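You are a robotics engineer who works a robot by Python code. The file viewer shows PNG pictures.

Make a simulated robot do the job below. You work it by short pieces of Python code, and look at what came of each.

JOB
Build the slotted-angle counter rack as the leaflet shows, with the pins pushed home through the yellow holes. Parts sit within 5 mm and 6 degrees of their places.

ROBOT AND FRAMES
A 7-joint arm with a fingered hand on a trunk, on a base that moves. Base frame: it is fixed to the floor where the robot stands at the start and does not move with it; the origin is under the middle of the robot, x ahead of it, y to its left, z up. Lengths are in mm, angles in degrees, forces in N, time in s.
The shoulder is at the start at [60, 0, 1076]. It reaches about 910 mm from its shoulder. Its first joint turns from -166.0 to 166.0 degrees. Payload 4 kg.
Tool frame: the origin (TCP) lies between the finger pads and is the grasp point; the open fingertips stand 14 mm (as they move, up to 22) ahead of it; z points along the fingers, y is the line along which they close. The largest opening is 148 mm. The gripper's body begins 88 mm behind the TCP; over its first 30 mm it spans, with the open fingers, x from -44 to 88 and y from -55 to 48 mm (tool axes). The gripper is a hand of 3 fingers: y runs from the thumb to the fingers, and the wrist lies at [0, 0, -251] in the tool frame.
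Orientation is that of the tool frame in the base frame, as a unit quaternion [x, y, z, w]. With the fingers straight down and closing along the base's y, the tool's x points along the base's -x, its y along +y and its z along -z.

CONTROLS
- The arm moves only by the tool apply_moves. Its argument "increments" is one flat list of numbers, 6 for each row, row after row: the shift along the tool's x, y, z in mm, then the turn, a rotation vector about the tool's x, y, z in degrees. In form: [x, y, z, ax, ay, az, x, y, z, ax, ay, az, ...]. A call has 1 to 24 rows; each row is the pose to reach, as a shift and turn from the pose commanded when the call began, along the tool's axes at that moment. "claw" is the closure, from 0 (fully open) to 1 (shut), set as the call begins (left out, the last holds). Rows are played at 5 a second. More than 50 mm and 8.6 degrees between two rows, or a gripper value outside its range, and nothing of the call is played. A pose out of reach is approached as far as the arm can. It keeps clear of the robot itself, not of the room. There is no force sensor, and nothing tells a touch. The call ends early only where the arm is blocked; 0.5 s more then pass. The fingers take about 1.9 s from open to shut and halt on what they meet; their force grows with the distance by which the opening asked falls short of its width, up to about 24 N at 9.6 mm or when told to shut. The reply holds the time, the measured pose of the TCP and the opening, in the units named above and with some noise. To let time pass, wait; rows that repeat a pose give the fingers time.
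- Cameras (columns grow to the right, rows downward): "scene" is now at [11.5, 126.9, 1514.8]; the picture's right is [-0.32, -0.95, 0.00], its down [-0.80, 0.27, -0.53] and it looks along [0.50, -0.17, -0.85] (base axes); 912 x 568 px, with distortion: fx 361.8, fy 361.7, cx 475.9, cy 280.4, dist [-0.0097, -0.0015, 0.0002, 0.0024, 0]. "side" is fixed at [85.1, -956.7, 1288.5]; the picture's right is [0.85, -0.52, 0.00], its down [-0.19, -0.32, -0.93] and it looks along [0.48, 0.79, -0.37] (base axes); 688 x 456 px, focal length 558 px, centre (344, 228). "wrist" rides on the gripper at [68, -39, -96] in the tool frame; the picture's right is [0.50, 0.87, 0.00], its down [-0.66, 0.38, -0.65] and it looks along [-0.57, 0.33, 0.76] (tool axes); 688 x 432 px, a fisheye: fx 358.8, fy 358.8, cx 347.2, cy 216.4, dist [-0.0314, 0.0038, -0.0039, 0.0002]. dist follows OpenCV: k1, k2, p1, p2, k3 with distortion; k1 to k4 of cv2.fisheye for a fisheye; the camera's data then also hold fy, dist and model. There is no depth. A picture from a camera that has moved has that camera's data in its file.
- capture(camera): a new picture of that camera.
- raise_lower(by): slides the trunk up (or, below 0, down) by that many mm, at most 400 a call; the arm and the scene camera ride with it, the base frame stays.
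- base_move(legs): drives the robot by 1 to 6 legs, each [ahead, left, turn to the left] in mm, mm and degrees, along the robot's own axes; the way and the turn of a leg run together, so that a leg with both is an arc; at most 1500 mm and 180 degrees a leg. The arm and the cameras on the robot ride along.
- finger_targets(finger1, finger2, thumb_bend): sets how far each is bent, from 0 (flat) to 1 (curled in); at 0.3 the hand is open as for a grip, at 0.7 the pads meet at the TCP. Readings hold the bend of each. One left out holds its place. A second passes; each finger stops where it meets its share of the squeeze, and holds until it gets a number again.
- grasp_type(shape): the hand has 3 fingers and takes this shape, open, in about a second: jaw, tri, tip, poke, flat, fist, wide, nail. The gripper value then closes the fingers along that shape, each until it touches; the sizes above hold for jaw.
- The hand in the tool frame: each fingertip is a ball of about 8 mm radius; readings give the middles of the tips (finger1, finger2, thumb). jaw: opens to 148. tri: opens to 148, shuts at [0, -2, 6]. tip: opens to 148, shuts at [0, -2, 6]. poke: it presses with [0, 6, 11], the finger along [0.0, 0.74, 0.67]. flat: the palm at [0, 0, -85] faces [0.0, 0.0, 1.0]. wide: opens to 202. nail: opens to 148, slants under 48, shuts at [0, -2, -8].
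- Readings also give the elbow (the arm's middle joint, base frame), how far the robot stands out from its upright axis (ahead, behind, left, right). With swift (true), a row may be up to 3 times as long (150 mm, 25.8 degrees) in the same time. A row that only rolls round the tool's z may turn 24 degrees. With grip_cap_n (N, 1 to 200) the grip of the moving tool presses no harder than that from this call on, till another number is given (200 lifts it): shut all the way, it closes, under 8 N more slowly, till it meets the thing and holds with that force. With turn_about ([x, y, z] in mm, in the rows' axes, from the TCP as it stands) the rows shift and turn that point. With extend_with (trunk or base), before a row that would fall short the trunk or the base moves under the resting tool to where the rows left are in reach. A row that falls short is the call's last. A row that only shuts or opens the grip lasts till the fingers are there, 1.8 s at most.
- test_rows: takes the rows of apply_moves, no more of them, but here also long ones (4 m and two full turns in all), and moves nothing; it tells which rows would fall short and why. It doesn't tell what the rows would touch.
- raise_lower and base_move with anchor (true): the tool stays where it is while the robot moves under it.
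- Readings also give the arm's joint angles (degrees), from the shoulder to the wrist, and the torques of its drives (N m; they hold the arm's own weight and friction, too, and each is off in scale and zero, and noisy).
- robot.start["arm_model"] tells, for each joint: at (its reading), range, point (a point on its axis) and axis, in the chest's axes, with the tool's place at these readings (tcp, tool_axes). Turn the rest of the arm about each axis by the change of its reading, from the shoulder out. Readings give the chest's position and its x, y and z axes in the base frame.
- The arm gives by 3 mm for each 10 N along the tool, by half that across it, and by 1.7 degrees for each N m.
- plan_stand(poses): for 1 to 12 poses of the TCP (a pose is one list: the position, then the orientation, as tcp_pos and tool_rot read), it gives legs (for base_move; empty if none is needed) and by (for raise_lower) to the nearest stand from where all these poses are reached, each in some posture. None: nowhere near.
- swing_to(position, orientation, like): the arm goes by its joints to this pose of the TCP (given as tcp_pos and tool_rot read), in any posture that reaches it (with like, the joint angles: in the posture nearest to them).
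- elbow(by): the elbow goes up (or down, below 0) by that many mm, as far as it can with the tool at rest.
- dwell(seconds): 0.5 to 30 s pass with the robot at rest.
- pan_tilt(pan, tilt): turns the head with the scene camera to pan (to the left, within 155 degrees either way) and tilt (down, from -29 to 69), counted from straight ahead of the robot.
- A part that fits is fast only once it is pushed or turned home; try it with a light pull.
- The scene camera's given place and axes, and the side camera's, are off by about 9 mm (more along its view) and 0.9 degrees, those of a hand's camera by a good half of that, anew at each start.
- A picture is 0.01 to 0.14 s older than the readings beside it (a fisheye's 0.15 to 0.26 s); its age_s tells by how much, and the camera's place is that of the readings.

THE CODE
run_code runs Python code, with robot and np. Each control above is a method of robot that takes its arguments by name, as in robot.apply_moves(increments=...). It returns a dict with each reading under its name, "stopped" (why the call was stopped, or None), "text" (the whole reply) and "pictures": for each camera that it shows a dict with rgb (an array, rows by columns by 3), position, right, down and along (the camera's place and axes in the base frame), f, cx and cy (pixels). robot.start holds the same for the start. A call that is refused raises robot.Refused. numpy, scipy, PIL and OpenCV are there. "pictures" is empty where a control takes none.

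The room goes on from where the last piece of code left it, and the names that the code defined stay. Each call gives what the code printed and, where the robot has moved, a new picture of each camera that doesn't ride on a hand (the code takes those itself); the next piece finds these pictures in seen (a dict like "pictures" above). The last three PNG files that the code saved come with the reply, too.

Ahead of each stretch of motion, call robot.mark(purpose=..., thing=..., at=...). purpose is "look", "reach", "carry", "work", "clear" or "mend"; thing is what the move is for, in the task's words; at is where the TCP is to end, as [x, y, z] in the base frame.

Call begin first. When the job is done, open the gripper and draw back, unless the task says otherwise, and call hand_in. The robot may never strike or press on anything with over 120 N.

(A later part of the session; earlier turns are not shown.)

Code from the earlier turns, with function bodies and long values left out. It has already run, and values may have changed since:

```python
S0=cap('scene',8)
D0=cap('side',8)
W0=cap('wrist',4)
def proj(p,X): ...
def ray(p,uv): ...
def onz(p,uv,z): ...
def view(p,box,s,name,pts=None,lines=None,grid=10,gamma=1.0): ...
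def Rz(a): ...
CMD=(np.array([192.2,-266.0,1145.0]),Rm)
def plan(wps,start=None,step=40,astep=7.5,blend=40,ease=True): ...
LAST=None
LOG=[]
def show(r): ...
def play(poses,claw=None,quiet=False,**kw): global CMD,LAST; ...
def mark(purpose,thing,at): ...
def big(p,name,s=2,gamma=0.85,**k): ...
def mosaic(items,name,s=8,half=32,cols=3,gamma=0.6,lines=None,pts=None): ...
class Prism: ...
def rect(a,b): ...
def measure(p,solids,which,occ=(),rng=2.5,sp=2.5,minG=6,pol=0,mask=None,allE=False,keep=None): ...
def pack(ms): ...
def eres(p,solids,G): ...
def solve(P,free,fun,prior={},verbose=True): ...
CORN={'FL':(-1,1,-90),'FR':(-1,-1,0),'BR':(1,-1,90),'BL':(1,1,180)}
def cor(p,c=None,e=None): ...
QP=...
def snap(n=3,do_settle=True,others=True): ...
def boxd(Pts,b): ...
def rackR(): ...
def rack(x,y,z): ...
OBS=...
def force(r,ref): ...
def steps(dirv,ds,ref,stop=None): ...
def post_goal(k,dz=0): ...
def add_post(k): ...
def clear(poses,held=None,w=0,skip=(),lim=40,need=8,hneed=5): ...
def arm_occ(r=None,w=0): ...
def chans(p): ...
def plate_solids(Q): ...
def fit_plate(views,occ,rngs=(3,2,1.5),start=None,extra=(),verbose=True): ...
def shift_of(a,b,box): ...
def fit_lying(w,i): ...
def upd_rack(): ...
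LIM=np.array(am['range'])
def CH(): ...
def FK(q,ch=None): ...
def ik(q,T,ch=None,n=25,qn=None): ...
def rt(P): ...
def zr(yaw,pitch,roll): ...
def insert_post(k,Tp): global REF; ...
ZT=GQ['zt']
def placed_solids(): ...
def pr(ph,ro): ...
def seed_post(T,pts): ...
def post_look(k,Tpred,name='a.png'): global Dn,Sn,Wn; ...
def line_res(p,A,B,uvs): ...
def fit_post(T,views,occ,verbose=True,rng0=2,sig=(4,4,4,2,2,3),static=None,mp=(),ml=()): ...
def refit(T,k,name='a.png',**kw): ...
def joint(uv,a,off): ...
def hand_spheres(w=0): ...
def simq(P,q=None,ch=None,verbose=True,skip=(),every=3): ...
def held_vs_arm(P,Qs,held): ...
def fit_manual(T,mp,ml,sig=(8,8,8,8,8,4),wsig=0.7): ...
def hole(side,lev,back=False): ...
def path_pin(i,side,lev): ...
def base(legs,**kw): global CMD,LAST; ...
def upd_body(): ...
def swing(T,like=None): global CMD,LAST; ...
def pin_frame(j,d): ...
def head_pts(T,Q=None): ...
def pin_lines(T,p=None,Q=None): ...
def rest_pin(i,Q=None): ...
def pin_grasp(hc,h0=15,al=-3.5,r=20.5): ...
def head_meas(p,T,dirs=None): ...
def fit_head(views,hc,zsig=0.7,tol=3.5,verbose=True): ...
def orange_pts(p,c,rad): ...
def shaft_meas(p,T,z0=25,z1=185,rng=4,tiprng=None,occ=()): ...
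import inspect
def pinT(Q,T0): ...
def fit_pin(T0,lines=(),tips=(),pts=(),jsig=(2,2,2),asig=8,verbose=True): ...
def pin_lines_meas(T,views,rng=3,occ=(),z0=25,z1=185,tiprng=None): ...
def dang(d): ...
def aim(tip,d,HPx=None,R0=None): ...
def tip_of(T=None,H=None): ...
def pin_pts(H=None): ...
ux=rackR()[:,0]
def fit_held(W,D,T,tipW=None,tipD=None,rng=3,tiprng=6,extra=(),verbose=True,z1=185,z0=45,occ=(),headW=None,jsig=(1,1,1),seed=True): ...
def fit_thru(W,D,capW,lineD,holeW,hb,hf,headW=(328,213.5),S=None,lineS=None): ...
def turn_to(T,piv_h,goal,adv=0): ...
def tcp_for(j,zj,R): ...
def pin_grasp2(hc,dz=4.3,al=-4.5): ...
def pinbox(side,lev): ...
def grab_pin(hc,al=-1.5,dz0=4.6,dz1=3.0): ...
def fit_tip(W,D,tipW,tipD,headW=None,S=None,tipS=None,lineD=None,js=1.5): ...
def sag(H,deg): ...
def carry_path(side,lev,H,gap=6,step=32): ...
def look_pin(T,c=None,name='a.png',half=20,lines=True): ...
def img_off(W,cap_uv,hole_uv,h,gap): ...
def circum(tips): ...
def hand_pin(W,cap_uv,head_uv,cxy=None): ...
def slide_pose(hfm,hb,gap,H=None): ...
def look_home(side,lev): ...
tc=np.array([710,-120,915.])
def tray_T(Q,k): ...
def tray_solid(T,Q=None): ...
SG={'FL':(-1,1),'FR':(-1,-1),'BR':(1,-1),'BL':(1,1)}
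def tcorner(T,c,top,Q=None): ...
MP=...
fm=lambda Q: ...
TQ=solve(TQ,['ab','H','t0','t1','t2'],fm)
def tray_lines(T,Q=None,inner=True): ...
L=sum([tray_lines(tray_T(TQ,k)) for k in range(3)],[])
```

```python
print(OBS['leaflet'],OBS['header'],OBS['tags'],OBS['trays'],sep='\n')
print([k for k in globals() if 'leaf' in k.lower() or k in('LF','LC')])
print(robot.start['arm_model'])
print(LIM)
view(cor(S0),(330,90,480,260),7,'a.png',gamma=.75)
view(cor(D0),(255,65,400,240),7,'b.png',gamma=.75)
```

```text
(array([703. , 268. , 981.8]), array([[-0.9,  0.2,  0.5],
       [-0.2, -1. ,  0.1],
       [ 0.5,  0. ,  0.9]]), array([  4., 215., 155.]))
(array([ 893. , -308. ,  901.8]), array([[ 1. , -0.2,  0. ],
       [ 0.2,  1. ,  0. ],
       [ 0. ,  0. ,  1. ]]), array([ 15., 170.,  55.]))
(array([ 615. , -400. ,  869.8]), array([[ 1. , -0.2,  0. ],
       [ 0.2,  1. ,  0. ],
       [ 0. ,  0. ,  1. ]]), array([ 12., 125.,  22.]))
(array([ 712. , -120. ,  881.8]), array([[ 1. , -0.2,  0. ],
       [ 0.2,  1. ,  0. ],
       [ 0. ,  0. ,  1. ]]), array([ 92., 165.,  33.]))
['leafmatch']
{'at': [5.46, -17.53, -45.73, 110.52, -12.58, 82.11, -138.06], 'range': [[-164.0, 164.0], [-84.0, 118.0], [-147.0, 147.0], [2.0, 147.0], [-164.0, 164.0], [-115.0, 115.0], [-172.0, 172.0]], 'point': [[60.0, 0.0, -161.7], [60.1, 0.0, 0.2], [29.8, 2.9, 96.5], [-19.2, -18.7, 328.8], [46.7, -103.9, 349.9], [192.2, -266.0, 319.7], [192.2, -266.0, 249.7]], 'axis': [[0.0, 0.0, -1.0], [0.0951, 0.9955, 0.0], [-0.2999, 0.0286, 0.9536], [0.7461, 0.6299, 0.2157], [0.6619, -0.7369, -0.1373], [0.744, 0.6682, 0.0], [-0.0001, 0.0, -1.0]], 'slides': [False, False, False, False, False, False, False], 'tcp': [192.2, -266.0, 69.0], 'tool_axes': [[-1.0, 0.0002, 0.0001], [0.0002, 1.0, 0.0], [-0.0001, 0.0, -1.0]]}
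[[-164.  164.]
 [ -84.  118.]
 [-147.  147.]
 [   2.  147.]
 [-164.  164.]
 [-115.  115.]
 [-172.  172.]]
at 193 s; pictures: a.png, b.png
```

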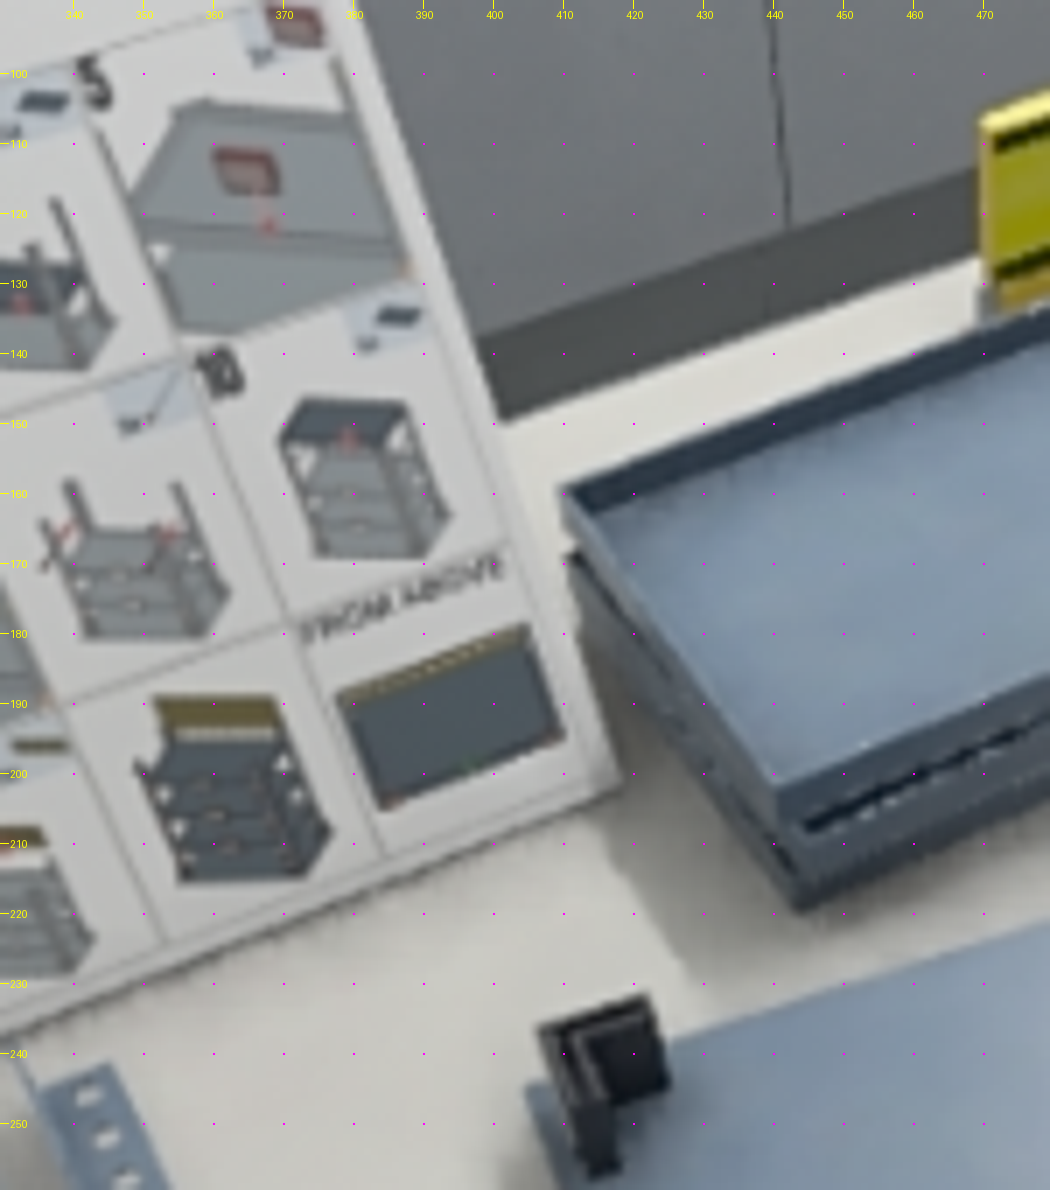

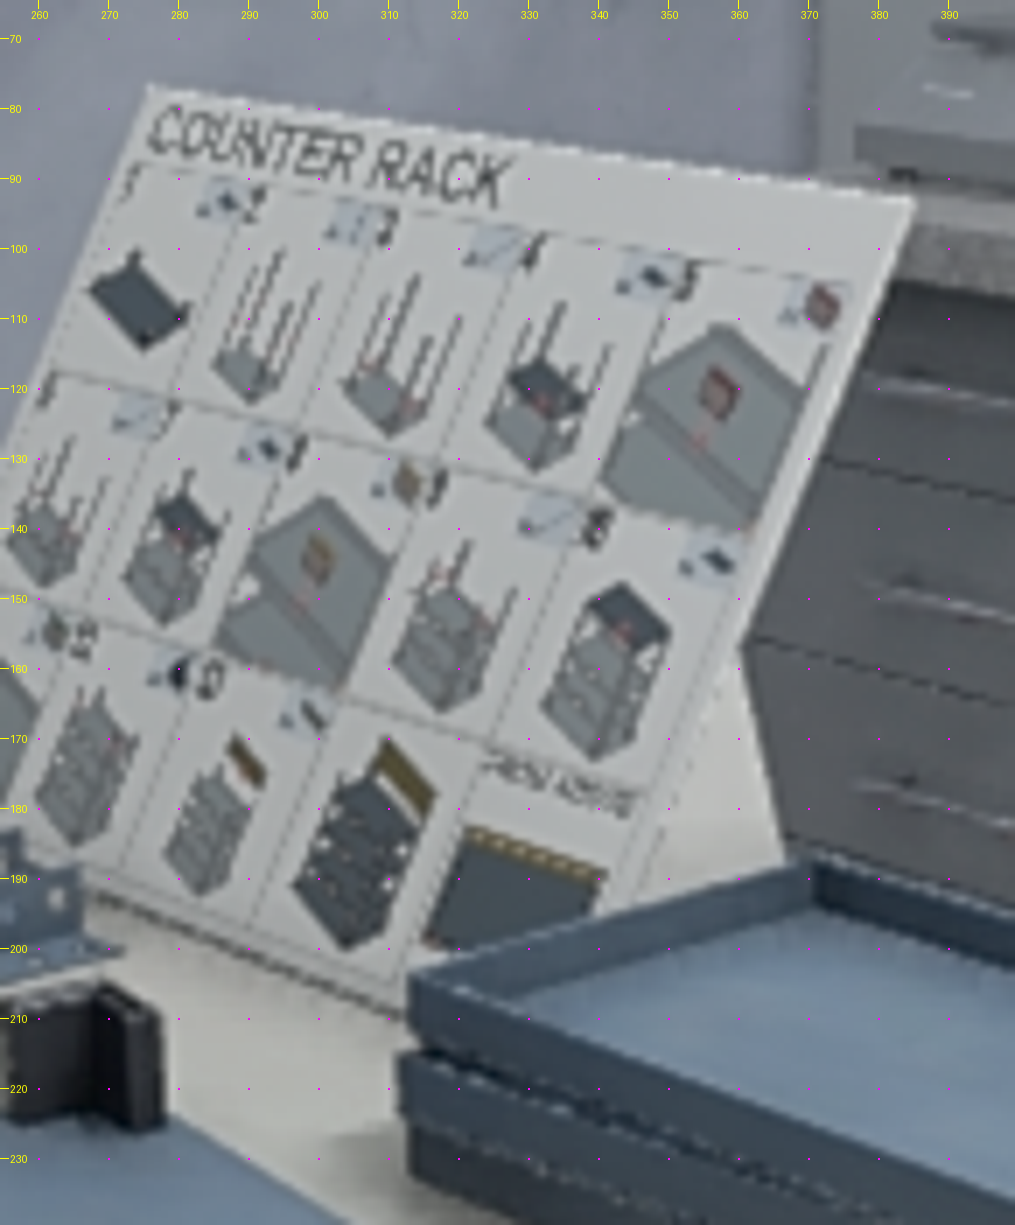

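```python
Tt=tray_T(TQ,2); loc=lambda X:(np.array(X)-Tt[0])@Tt[1]
bR=onz(cor(S0),(418.3,202.3),ZT+1)[0]; print('bottom right',bR,loc(bR))
big(cor(S0),'a.png',s=1.5)
print(proj(cor(S0),OBS['leaflet'][0]+OBS['leaflet'][1]@[0,215,155]))
for uv in [(384.8,93.3)]:
    r_=ray(cor(D0),uv)[0]; o=cor(D0)['position']; n=np.cross(*[ray(cor(S0),u)[0] for u in ((418.3,202.3),(380.5,90))]); X=o+r_*((cor(S0)['position']-o)@n)/(r_@n); print('top right',X,loc(X))
for uv in [(360,157),(344.5,195)]:
    r_=ray(cor(D0),uv)[0]; X=o+r_*((cor(S0)['position']-o)@n)/(r_@n); print('edge',X,loc(X))
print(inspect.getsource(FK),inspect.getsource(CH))
```

```text
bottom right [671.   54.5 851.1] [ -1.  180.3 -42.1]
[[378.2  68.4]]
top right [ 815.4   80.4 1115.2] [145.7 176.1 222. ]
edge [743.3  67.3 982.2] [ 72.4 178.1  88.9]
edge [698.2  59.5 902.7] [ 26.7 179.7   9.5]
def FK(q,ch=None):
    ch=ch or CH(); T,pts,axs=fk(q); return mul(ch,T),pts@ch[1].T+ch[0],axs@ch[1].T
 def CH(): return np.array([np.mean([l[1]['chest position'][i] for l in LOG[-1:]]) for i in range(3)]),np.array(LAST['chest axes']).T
at 193 s; pictures: a.png
```

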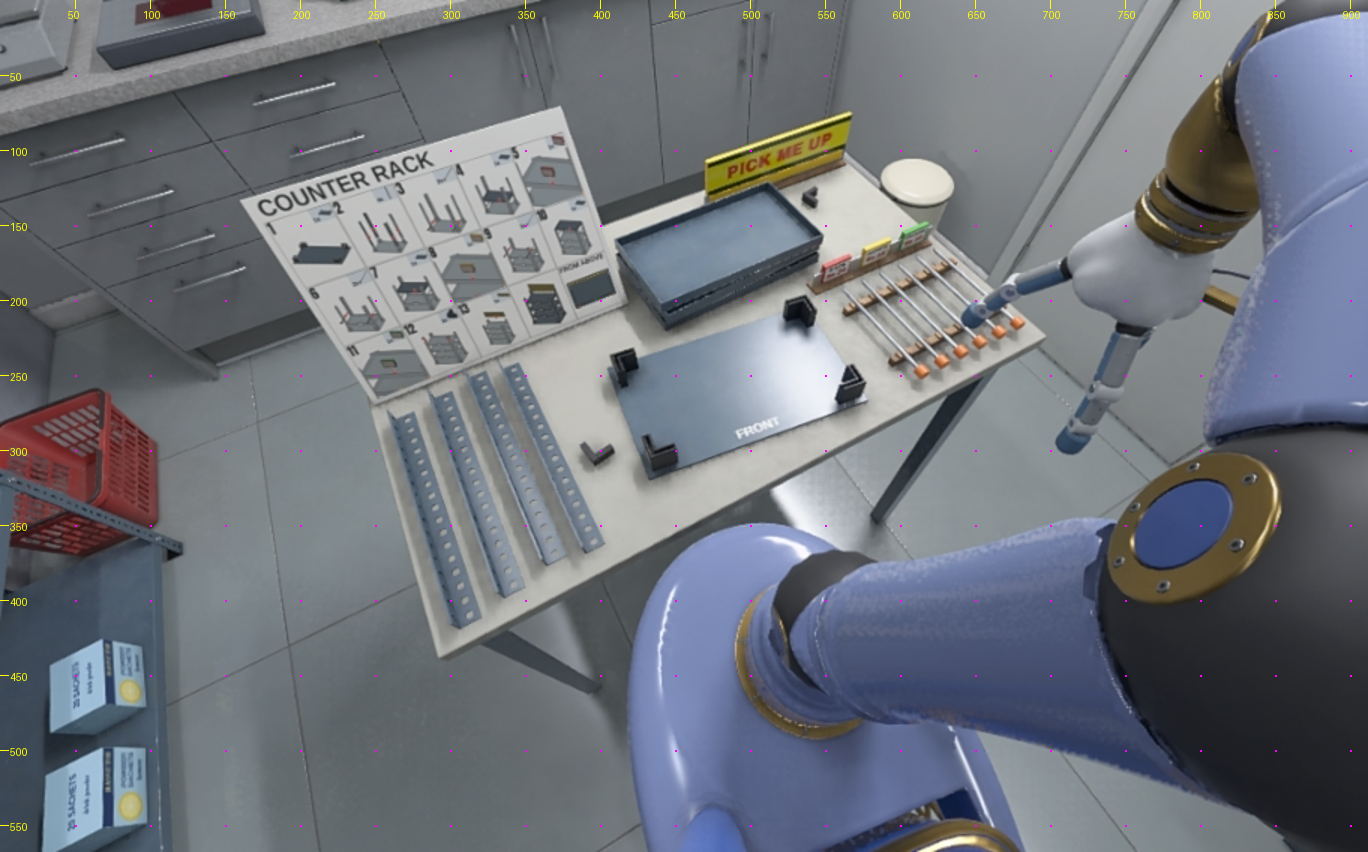

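```python
for s,nm in((-1,'R'),(1,'L')): OBS['pin0'+nm]=(rack(-1,144.1*s,75),rackR(),np.array([105,9,9.]))
Rt=zr(1.2,0,180)
BG=np.array([20.,-110.]); b0=np.array(LAST['robot x, y, heading']); dB=BG-b0[:2]; print(dB)
Gd=(np.array([450-dB[0],-20-dB[1],1262-75]),Rt)
P=[CMD]+plan([(CMD[0]-ux*60+[0,0,4],CMD[1],35),Gd],step=45,astep=8)
clear(P[3:],w=22,need=8); Qs=simq(P); rt(P)
ch=(np.array([BG[0],BG[1],1151.]),np.eye(3))
q0=Qs[-1]
def tray_grasp(T,dy=59.5,dz=None):
    R=Rz(np.degrees(np.arctan2(T[1][1,0],T[1][0,0])))@zr(0,0,180); return T[0]+T[1]@[0,dy,2+8.5+4.5],R
for k in (2,0):
    g=tray_grasp(tray_T(TQ,k)); print(g[0])
    P2=plan([(np.array([640,-55,1245.]),zr(6,0,180),60),(g[0]+[0,0,120],g[1],40),g],start=(Gd[0]+[dB[0],dB[1],75],Rt))
    simq(P2,q0,ch)
```

```text
[483.6 172. ]
13 rows; clearances {}
0 [-27  79  20  51  34 -55  17] err 0.0 elbow [-110. -116. 1104.]
3 [-23  59  25  86  43 -64  20] err 0.0 elbow [-128. -147. 1219.]
6 [-11  35  36 103  76 -51   4] err 0.0 elbow [-194. -218. 1334.]
9 [  8  17  48 104 127 -49 -34] err 0.0 elbow [-277. -272. 1389.]
12 [ 46  29  94  95 139 -81 -44] err 0.0 elbow [-267. -373. 1371.]
15 [  52   37  105   88  144 -101  -42] err 0.0 elbow [-255. -414. 1349.]
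forearm clearance {} max q4 105
every row is in reach
[696.7 -63.5 908.2]
0 [  49   37  100   85  143 -100  -45] err 0.0 elbow [ 237. -234. 1424.]
3 [  24   40   67   56  143 -103  -67] err 0.0 elbow [ 301. -171. 1400.]
6 [ 13  51  54  42 141 -99 -78] err 0.0 elbow [ 355. -144. 1346.]
9 [ 15  59  51  49 138 -86 -79] err 0.0 elbow [ 378. -159. 1305.]
12 [ 14  66  45  55 137 -73 -79] err 0.0 elbow [ 395. -164. 1263.]
14 [ 14  69  43  55 137 -69 -79] err 0.0 elbow [ 400. -163. 1248.]
forearm clearance {'postFR': (8, 14), 'postBR': (7, 14)} max q4 85
[697.4 -62.1 865.1]
0 [  49   37  100   85  143 -100  -45] err 0.0 elbow [ 237. -234. 1424.]
3 [  24   40   67   56  143 -103  -67] err 0.0 elbow [ 301. -170. 1400.]
6 [ 14  51  55  44 140 -98 -77] err 0.0 elbow [ 353. -148. 1348.]
9 [ 16  58  52  53 138 -85 -78] err 0.0 elbow [ 374. -165. 1311.]
12 [ 14  67  45  54 137 -73 -80] err 0.0 elbow [ 396. -163. 1261.]
15 [ 13  73  41  55 137 -66 -80] err 0.0 elbow [ 407. -159. 1226.]
forearm clearance {'postFR': (-5, 15), 'postBR': (-5, 15)} max q4 85
at 193 s; pictures: scene, side
```

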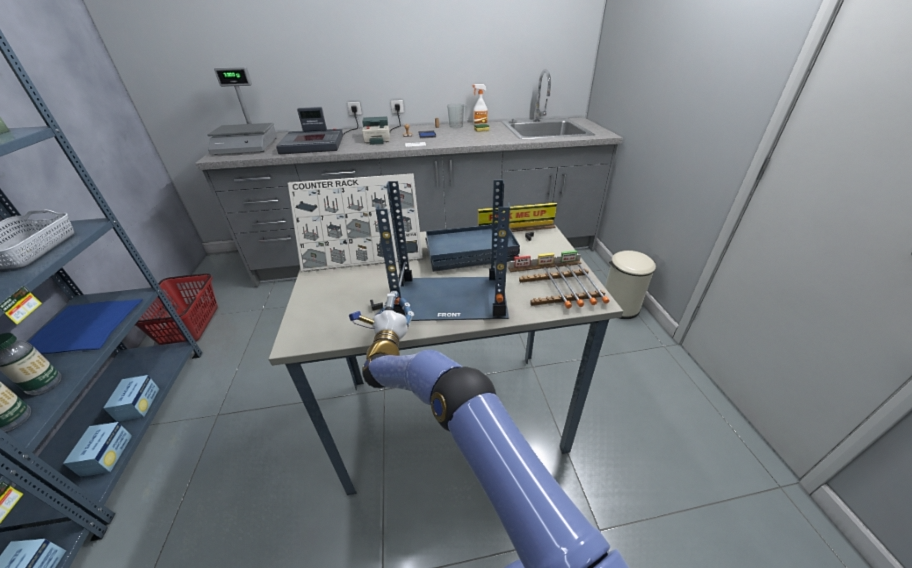

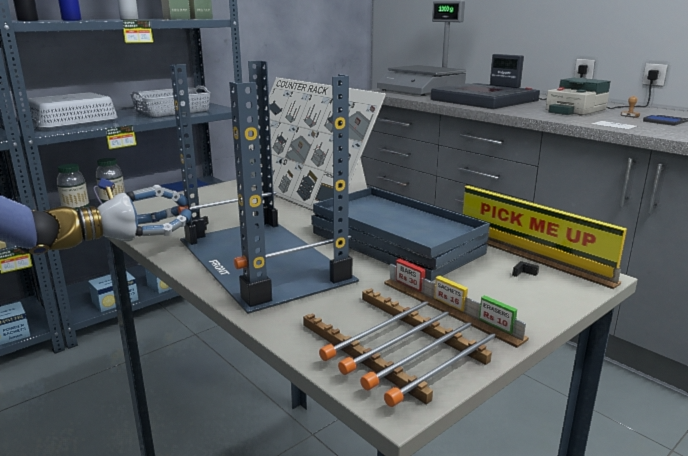

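```python
BG=np.array([14.,-80.]); dB=BG-b0[:2]
Gd=(np.array([450-dB[0],-20-dB[1],1262-75]),Rt)
P=[CMD]+plan([(CMD[0]-ux*90+[0,0,10],CMD[1])],step=40); Qs=simq(P)
qg,e=ik([-8,5,0,90,0,85,90],Gd,n=60,qn=np.array([-8,5,0,90,0,85,90])); print(qg,e)
def joint_path(q0,q1,n=16,ch=None): 
    Qj=np.linspace(q0,q1,n); return [FK(q,ch)[0] for q in Qj],Qj
Pj,Qj=joint_path(Qs[-1],qg); print(np.array([T_[0] for T_ in Pj])[::2]); clear(Pj,w=22)
ch=(np.array([BG[0],BG[1],1151.]),np.eye(3))
def arm_clear(Qs,ch=None,lim=60,skip=()):
    res={}
    for n,q in enumerate(Qs):
        C,pts,axs=FK(q,ch); S_=np.r_[np.linspace(pts[1],pts[3],9),np.linspace(pts[3],pts[4],3),np.linspace(pts[4],pts[5],8)]; rad=np.r_[np.linspace(62,55,8),[60]*2,[54]*2,np.linspace(50,39,8)]
        for nm,b in OBS.items():
            if nm in('trunk','column') or nm in skip: continue
            d=(boxd(S_,b)-rad).min()
            if d<res.get(nm,(lim,))[0]: res[nm]=(round(d),n)
    print('arm clearance',res); return res
for k in (2,0):
    g=tray_grasp(tray_T(TQ,k))
    P2=plan([(np.array([640,-55,1245.]),zr(6,0,180),60),(g[0]+[0,0,120],g[1],40),g],start=(Gd[0]+[dB[0],dB[1],75],Rt))
    Q2=simq(P2,qg,ch); arm_clear(Q2,ch)
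```

```text
0 [-27  79  20  51  34 -55  17] err 0.0 elbow [-110. -116. 1104.]
3 [-28  68  21  77  34 -69  24] err 0.0 elbow [-121. -119. 1167.]
4 [-28  67  22  79  34 -71  24] err 0.0 elbow [-123. -119. 1174.]
forearm clearance {} max q4 79
[-8.9  3.4  0.4 88.  -0.  88.6 97.8] 3.7130757243393334e-13
[[ 251.3   84.1  938.6]
 [ 274.4  108.3  976.5]
 [ 275.5  112.6 1010.6]
 [ 258.    92.2 1039.2]
 [ 224.4   46.5 1064.3]
 [ 174.9  -20.8 1090.4]
 [ 107.9 -101.4 1122.3]
 [  22.2 -184.  1163.1]]
16 rows; clearances {}
0 [-8  7  0 85  0 89 96] err 0.0 elbow [ 148.  -69. 1481.]
3 [-5 29 -1 55  1 96 89] err 0.0 elbow [ 267.  -65. 1429.]
6 [-3 46 -1 40  1 95 84] err 0.0 elbow [ 340.  -69. 1361.]
9 [-2 53 -1 47  1 81 80] err 0.0 elbow [ 363.  -71. 1327.]
12 [-2 60 -1 52  1 67 79] err 0.0 elbow [ 385.  -71. 1286.]
14 [-2 63 -1 53  1 64 79] err 0.0 elbow [ 391.  -71. 1270.]
forearm clearance {} max q4 85
arm clearance {}
0 [-8  7  0 85  0 89 96] err 0.0 elbow [ 148.  -69. 1481.]
3 [-5 29 -1 55  1 96 89] err 0.0 elbow [ 268.  -65. 1429.]
6 [-3 45 -1 42  1 93 84] err 0.0 elbow [ 336.  -68. 1365.]
9 [-2 51 -1 51  1 78 81] err 0.0 elbow [ 358.  -69. 1336.]
12 [-2 61  0 52  0 67 79] err 0.0 elbow [ 386.  -70. 1283.]
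15 [-2 68  0 52  0 60 79] err 0.0 elbow [ 399.  -70. 1246.]
forearm clearance {} max q4 85
arm clearance {}
at 193 s; pictures: none, as the robot has not moved
```

```python
mark('clear','pin',P[-1][0]); play(P,claw=1-30/148)
mark('reach','tray',tray_grasp(tray_T(TQ,2))[0]); swing(Gd,like=qg)
def trunk(by):
    global CMD,LAST
    r=robot.raise_lower(by=by); LAST=r; LOG.append((CMD,{k:v for k,v in r.items() if k!='pictures'})); CMD=(CMD[0]+[0,0,by],CMD[1]); show(r); upd_body(); return r
trunk(75)
r=robot.grasp_type(shape='wide'); LAST=r; print(r['text'])
Wn,Sn,Dn=snap(); look_home(1,0) if False else None
mosaic([(cor(Dn),rack(-96,144,75)),(cor(Dn),rack(-96,-144,75))],'a.png',s=14,half=20,cols=2,gamma=.7,lines=pin_lines(pin_frame(rack(-90,144.1,75),ux),cor(Dn))+pin_lines(pin_frame(rack(-90,-144.1,75),ux),cor(Dn)))
big(Wn,'b.png',s=2)
```

```text
t 194.9 stopped None tcp [250.5  83.6 938.2] err [-0.8 -0.5 -0.4] rot err [0.  0.1 0.1] w 30.0 
  q [-27.0, 67.2, 22.9, 80.0, 33.8, -71.2, 23.6] tq [-0.48, -19.75, 2.09, -5.06, -0.55, -0.88, 0.01] 
  tips [[20.6, 12.0, 6.5], [-20.6, 11.9, 6.6], [-0.5, -23.0, 5.7]] elbow [-117.5, -126.2, 1173.4] chest [-461.9, -281.0, 1072.9]
t 198.3 stopped None tcp [ -27.2 -222.2 1187.6] err [ 0.4 -0.2  0.6] rot err [ 0.3  0.1 -0.1] w 30.0 
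  q [-10.5, 3.2, -1.6, 88.3, 0.4, 88.5, 97.6] tq [-0.82, -8.02, -0.03, -6.94, -0.05, 0.08, -0.03] 
  tips [[20.6, 12.0, 6.5], [-20.6, 11.9, 6.6], [-0.5, -23.0, 5.7]] elbow [-348.3, -272.0, 1411.1] chest [-461.2, -282.0, 1075.1]
t 199.8 stopped None tcp [ -27.9 -222.1 1262.5] err [-0.3 -0.1  0.5] rot err [0.2 0.1 0.1] w 30.0 
  q [-8.9, 3.2, 0.2, 88.3, 0.2, 88.5, 97.7] tq [-0.34, -8.7, -0.29, -6.91, -0.01, 0.06, -0.01] 
  tips [[20.6, 12.0, 6.5], [-20.6, 11.9, 6.6], [-0.5, -23.0, 5.7]] elbow [-346.2, -274.0, 1483.7] chest [-461.8, -281.5, 1150.4]
clock: 200.7
tcp_pos: [-27.9, -222.1, 1262.9]
tool_rot: [1.0, 0.011, -0.001, -0.002]
gripper_width: 164.4
shape: wide
bend: [0.07, 0.06, 0.33]
fingertips: [[93.1, 53.9, -9.4], [-94.1, 54.2, -11.5], [0.1, -101.8, -6.6]]
joint angles: [-8.9, 3.2, 0.2, 88.2, 0.2, 88.6, 97.7]
joint torques: [-0.34, -7.95, -0.54, -6.61, -0.05, -0.02, -0.02]
elbow: [-346.2, -274.0, 1483.7]
trunk travel left (down, up): [-585.0, 5.0]
robot x, y, heading: [-463.6, -282.0, -0.3]
stands out: [543.0, 326.0, 329.0, 287.0]
chest position: [-461.8, -281.6, 1150.3]
chest axes: [[1.0, -0.0045, 0.0], [0.0045, 1.0, -0.0001], [0.0, 0.0001, 1.0]]
head pan, tilt: [0.1, 35.9]
snap: cam-cmd [ 0.  -0.6  0.3] read-cmd [-0.3 -0.1  0.9] rot [0.18, 0.11, -0.06]
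at 201 s; pictures: scene, side, a.png, b.png
```

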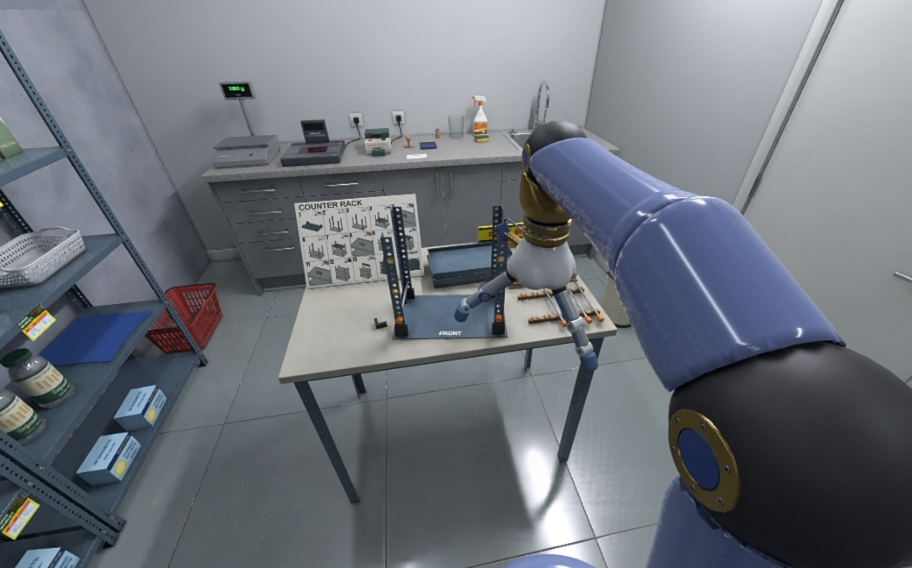

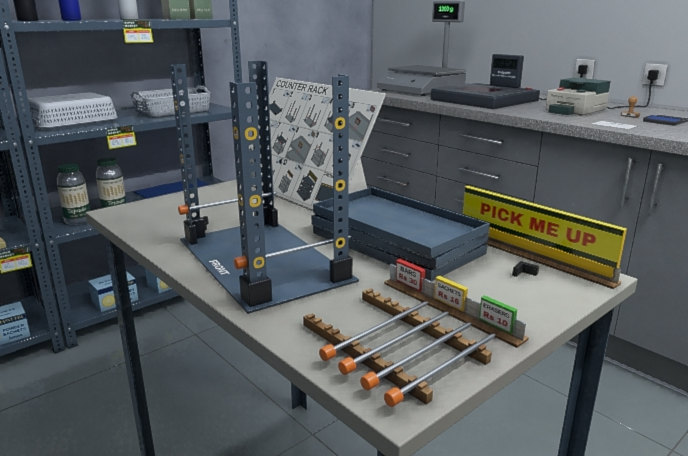

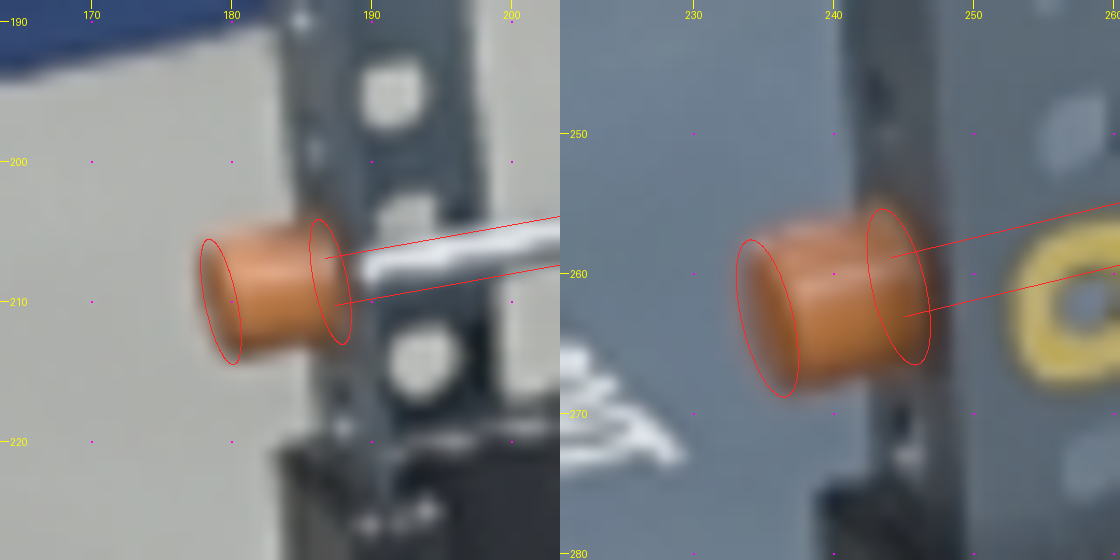

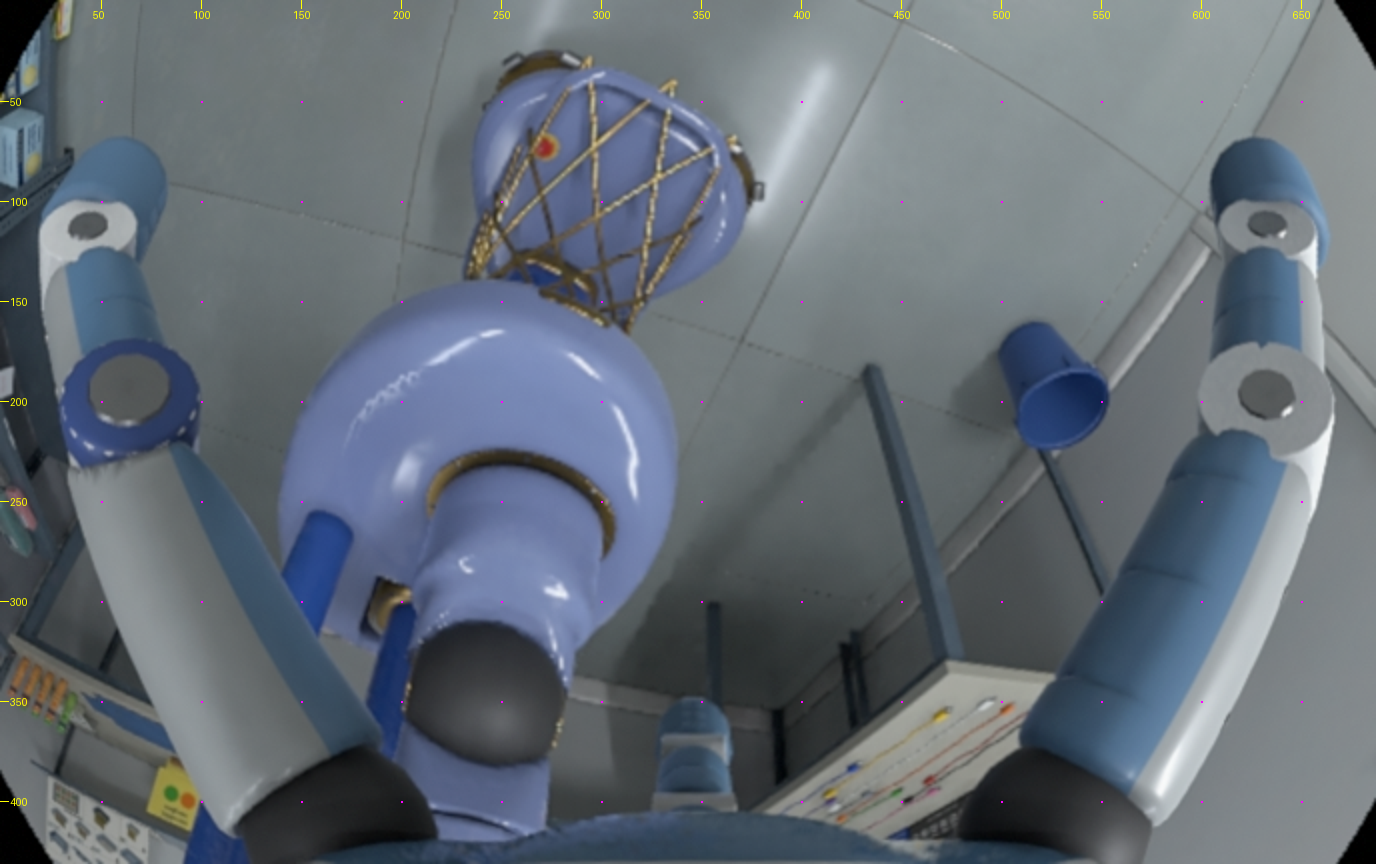

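```python
print(LAST['fingertips'],LAST['bend'],LAST['gripper_width'])
def drive(x,y,hd=0.,**kw):
    b=np.array(LAST['robot x, y, heading']); d=Rz(-b[2])[:2,:2]@(np.array([x,y])-b[:2]); return base([[float(d[0]),float(d[1]),float(hd-b[2])]],**kw)
mark('reach','tray',[450,-20,1262]); drive(14,-80,0)
Wn,Sn,Dn=snap(); print(LAST['text'])
big(cor(Wn),'a.png',s=2); big(cor(Sn),'b.png',s=1.6)
```

```text
[[92.9, 53.7, -10.7], [-96.7, 55.3, -11.8], [0.3, -109.5, -14.0]] [0.07, 0.04, 0.0] 200.6
base [-463.6 -282.    -0.3] -> [19.4, -75.9, 0.3] None tcp [ 452.3  -14.7 1261.8] chest [17.6, -78.4, 1150.1]
snap: cam-cmd [-2.2 -0.2  0.8] read-cmd [ 0.4 -0.1 -0.2] rot [-0.15, 0.01, -0.17]
clock: 205.7
tcp_pos: [452.7, -14.8, 1261.6]
tool_rot: [1.0, 0.017, -0.001, -0.002]
gripper_width: 200.7
shape: wide
bend: [0.07, 0.04, 0.0]
fingertips: [[92.9, 53.7, -10.7], [-96.7, 55.3, -11.8], [0.3, -109.5, -14.0]]
joint angles: [-8.9, 3.2, 0.2, 88.3, 0.2, 88.6, 97.7]
joint torques: [-0.34, -8.13, -0.48, -6.69, -0.02, 0.01, -0.01]
elbow: [133.5, -68.1, 1486.1]
trunk travel left (down, up): [-586.0, 4.0]
robot x, y, heading: [19.3, -76.0, 0.3]
stands out: [542.0, 307.0, 329.0, 262.0]
chest position: [18.0, -78.5, 1150.1]
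chest axes: [[1.0, 0.0064, -0.0001], [-0.0064, 1.0, -0.0001], [0.0001, 0.0001, 1.0]]
head pan, tilt: [0.1, 35.9]
at 206 s; pictures: scene, side, a.png, b.png
```

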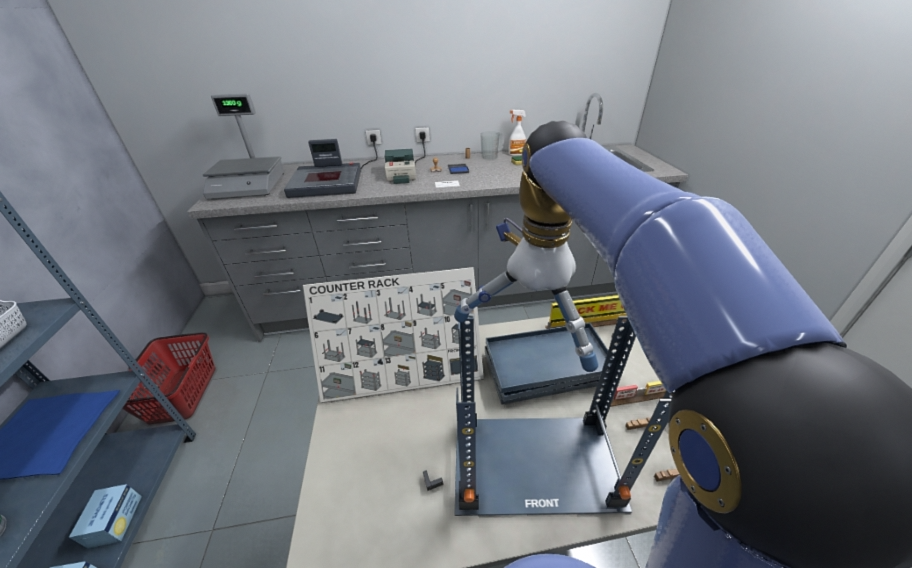

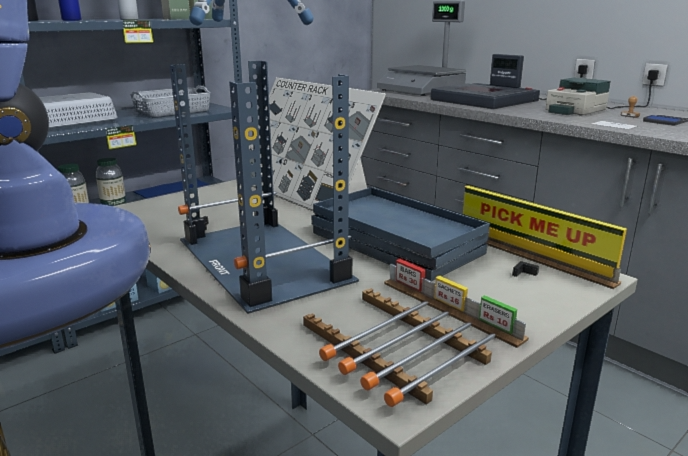

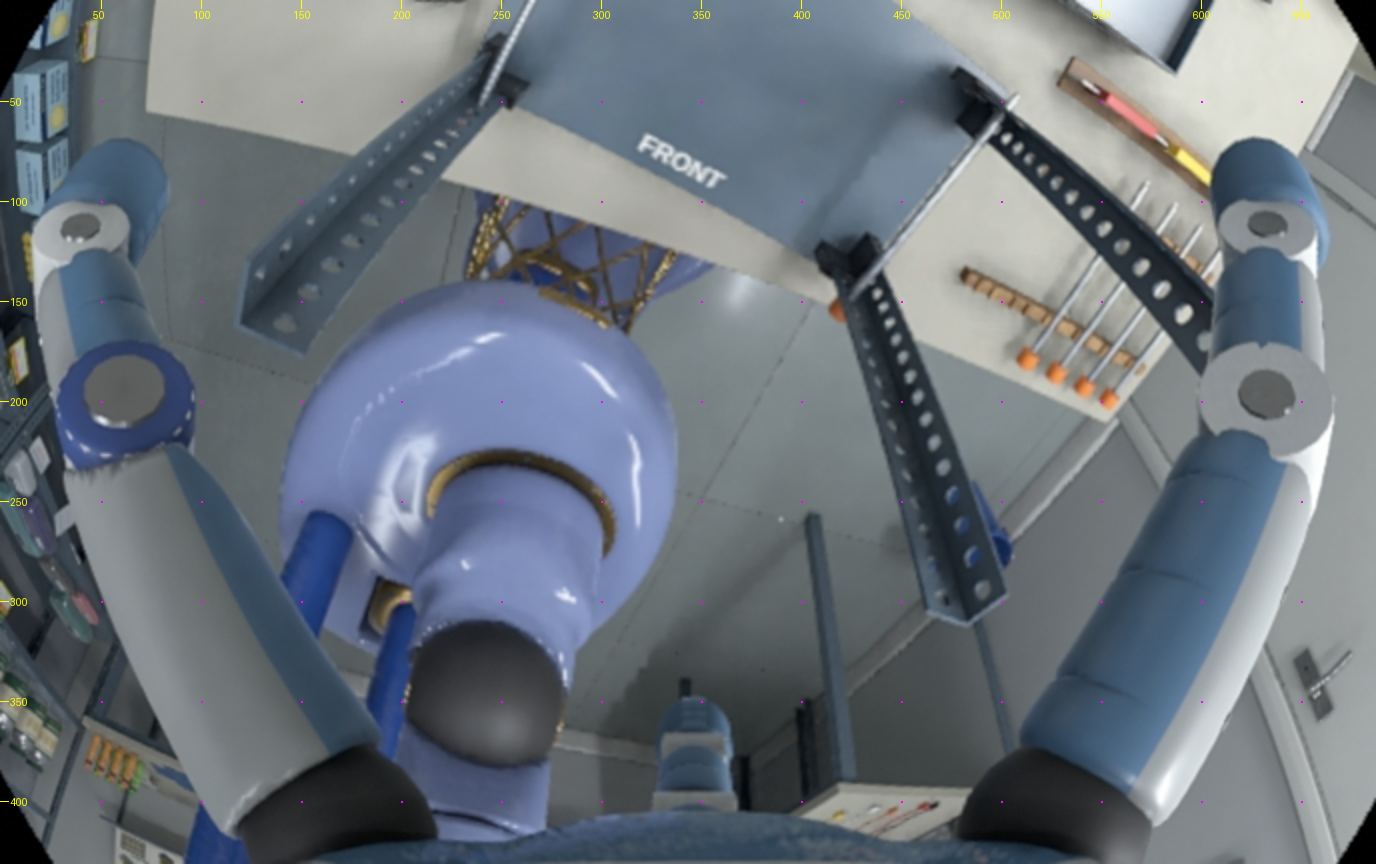

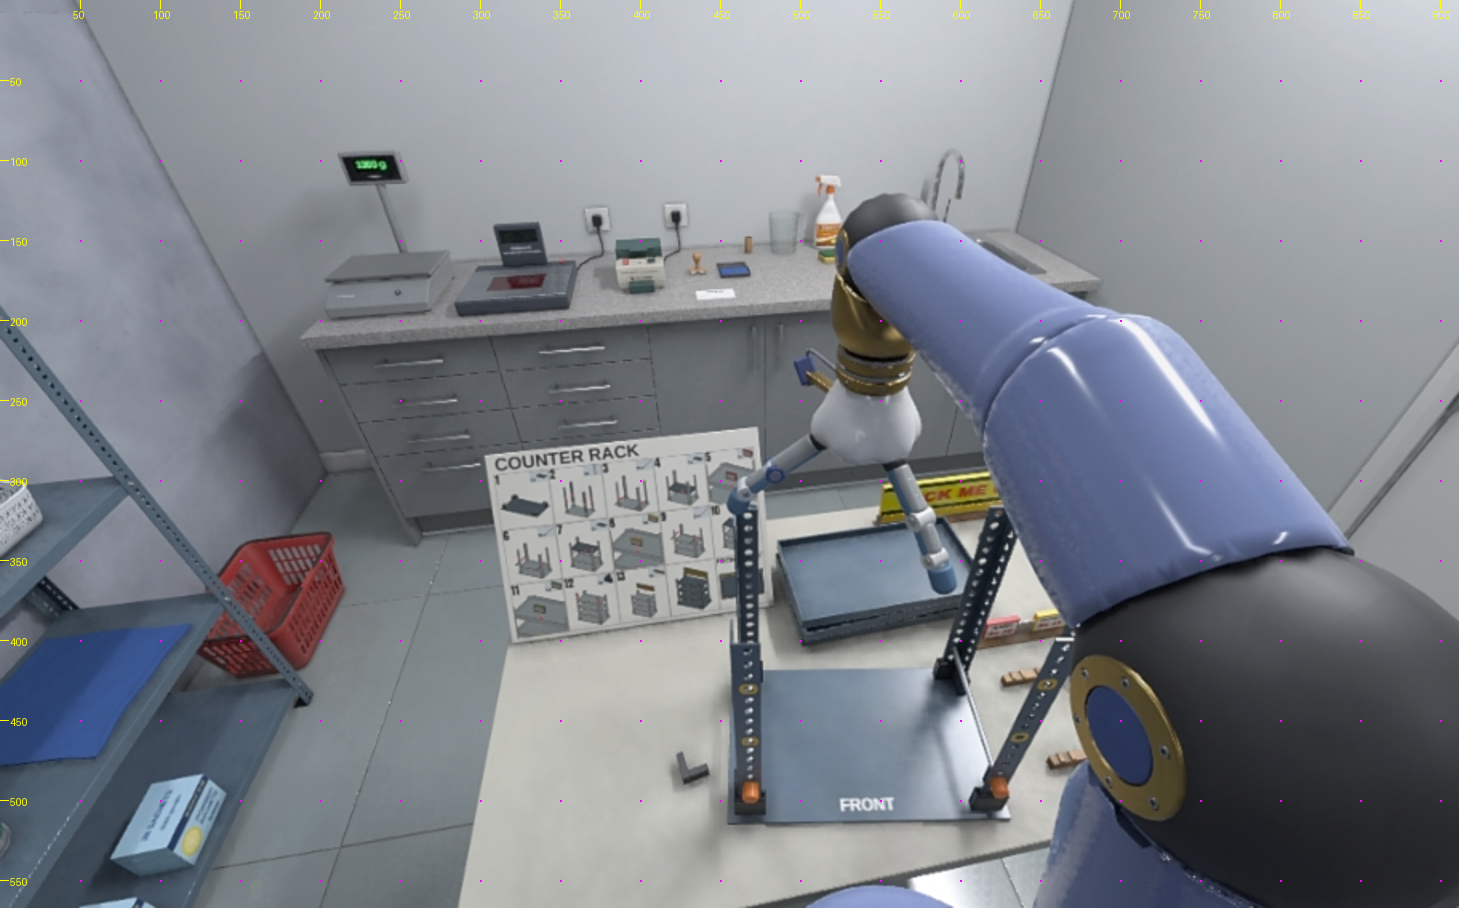

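```python
Wr,Sr,Dr=Wn,Sn,Dn
print(CORN,{k:v for k,v in QP.items() if np.size(v)<4})
PT={k:np.array([90.*v[0],160.*v[1],346.]) for k,v in CORN.items()}
def top_lines(k,d=(0,0,0),L=28,t=2,hgt=60):
    sx,sy,_=CORN[k]; c=PT[k]+np.array(d,float); pts=[(0,0),(-L,0),(-L,-t),(-t,-t),(-t,-L),(0,-L)]
    X=[rack(c[0]+sx*a,c[1]+sy*b,c[2]) for a,b in pts]
    return [(X[i],X[(i+1)%6]) for i in range(6)]+[(X[i],X[i]-[0,0,hgt]) for i in (0,1,5)]
L=sum([top_lines(k) for k in CORN],[])
ctr=lambda k:rack(*(PT[k]-[8*CORN[k][0],8*CORN[k][1],5]))
mosaic([(cor(Wr),ctr('FL')),(cor(Wr),ctr('FR'))],'a.png',s=10,half=32,cols=2,gamma=.7,lines=L)
mosaic([(cor(Dr),ctr(k)) for k in ('FL','BL','FR','BR')],'b.png',s=16,half=17,cols=2,gamma=.7,lines=L)
mosaic([(cor(Sr),ctr(k)) for k in ('BL','BR','FL','FR')],'c.png',s=14,half=19,cols=2,gamma=.7,lines=L)
```

```text
{'FL': (-1, 1, -90), 'FR': (-1, -1, 0), 'BR': (1, -1, 90), 'BL': (1, 1, 180)} {'pW': np.float64(28.094652466462694), 'pT': 2.0, 'pL': np.float64(342.33940705229253), 'zt': np.float64(850.1457759651266), 'p0': array([400.5, 247.2,  10.4]), 'p1': array([433.2, 296. ,  10.9]), 'p2': array([410.6, 351. ,  10.4]), 'p3': array([390.4, 408. ,  10.6]), 'hO': 15.9}
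at 206 s; pictures: a.png, b.png, c.png
```

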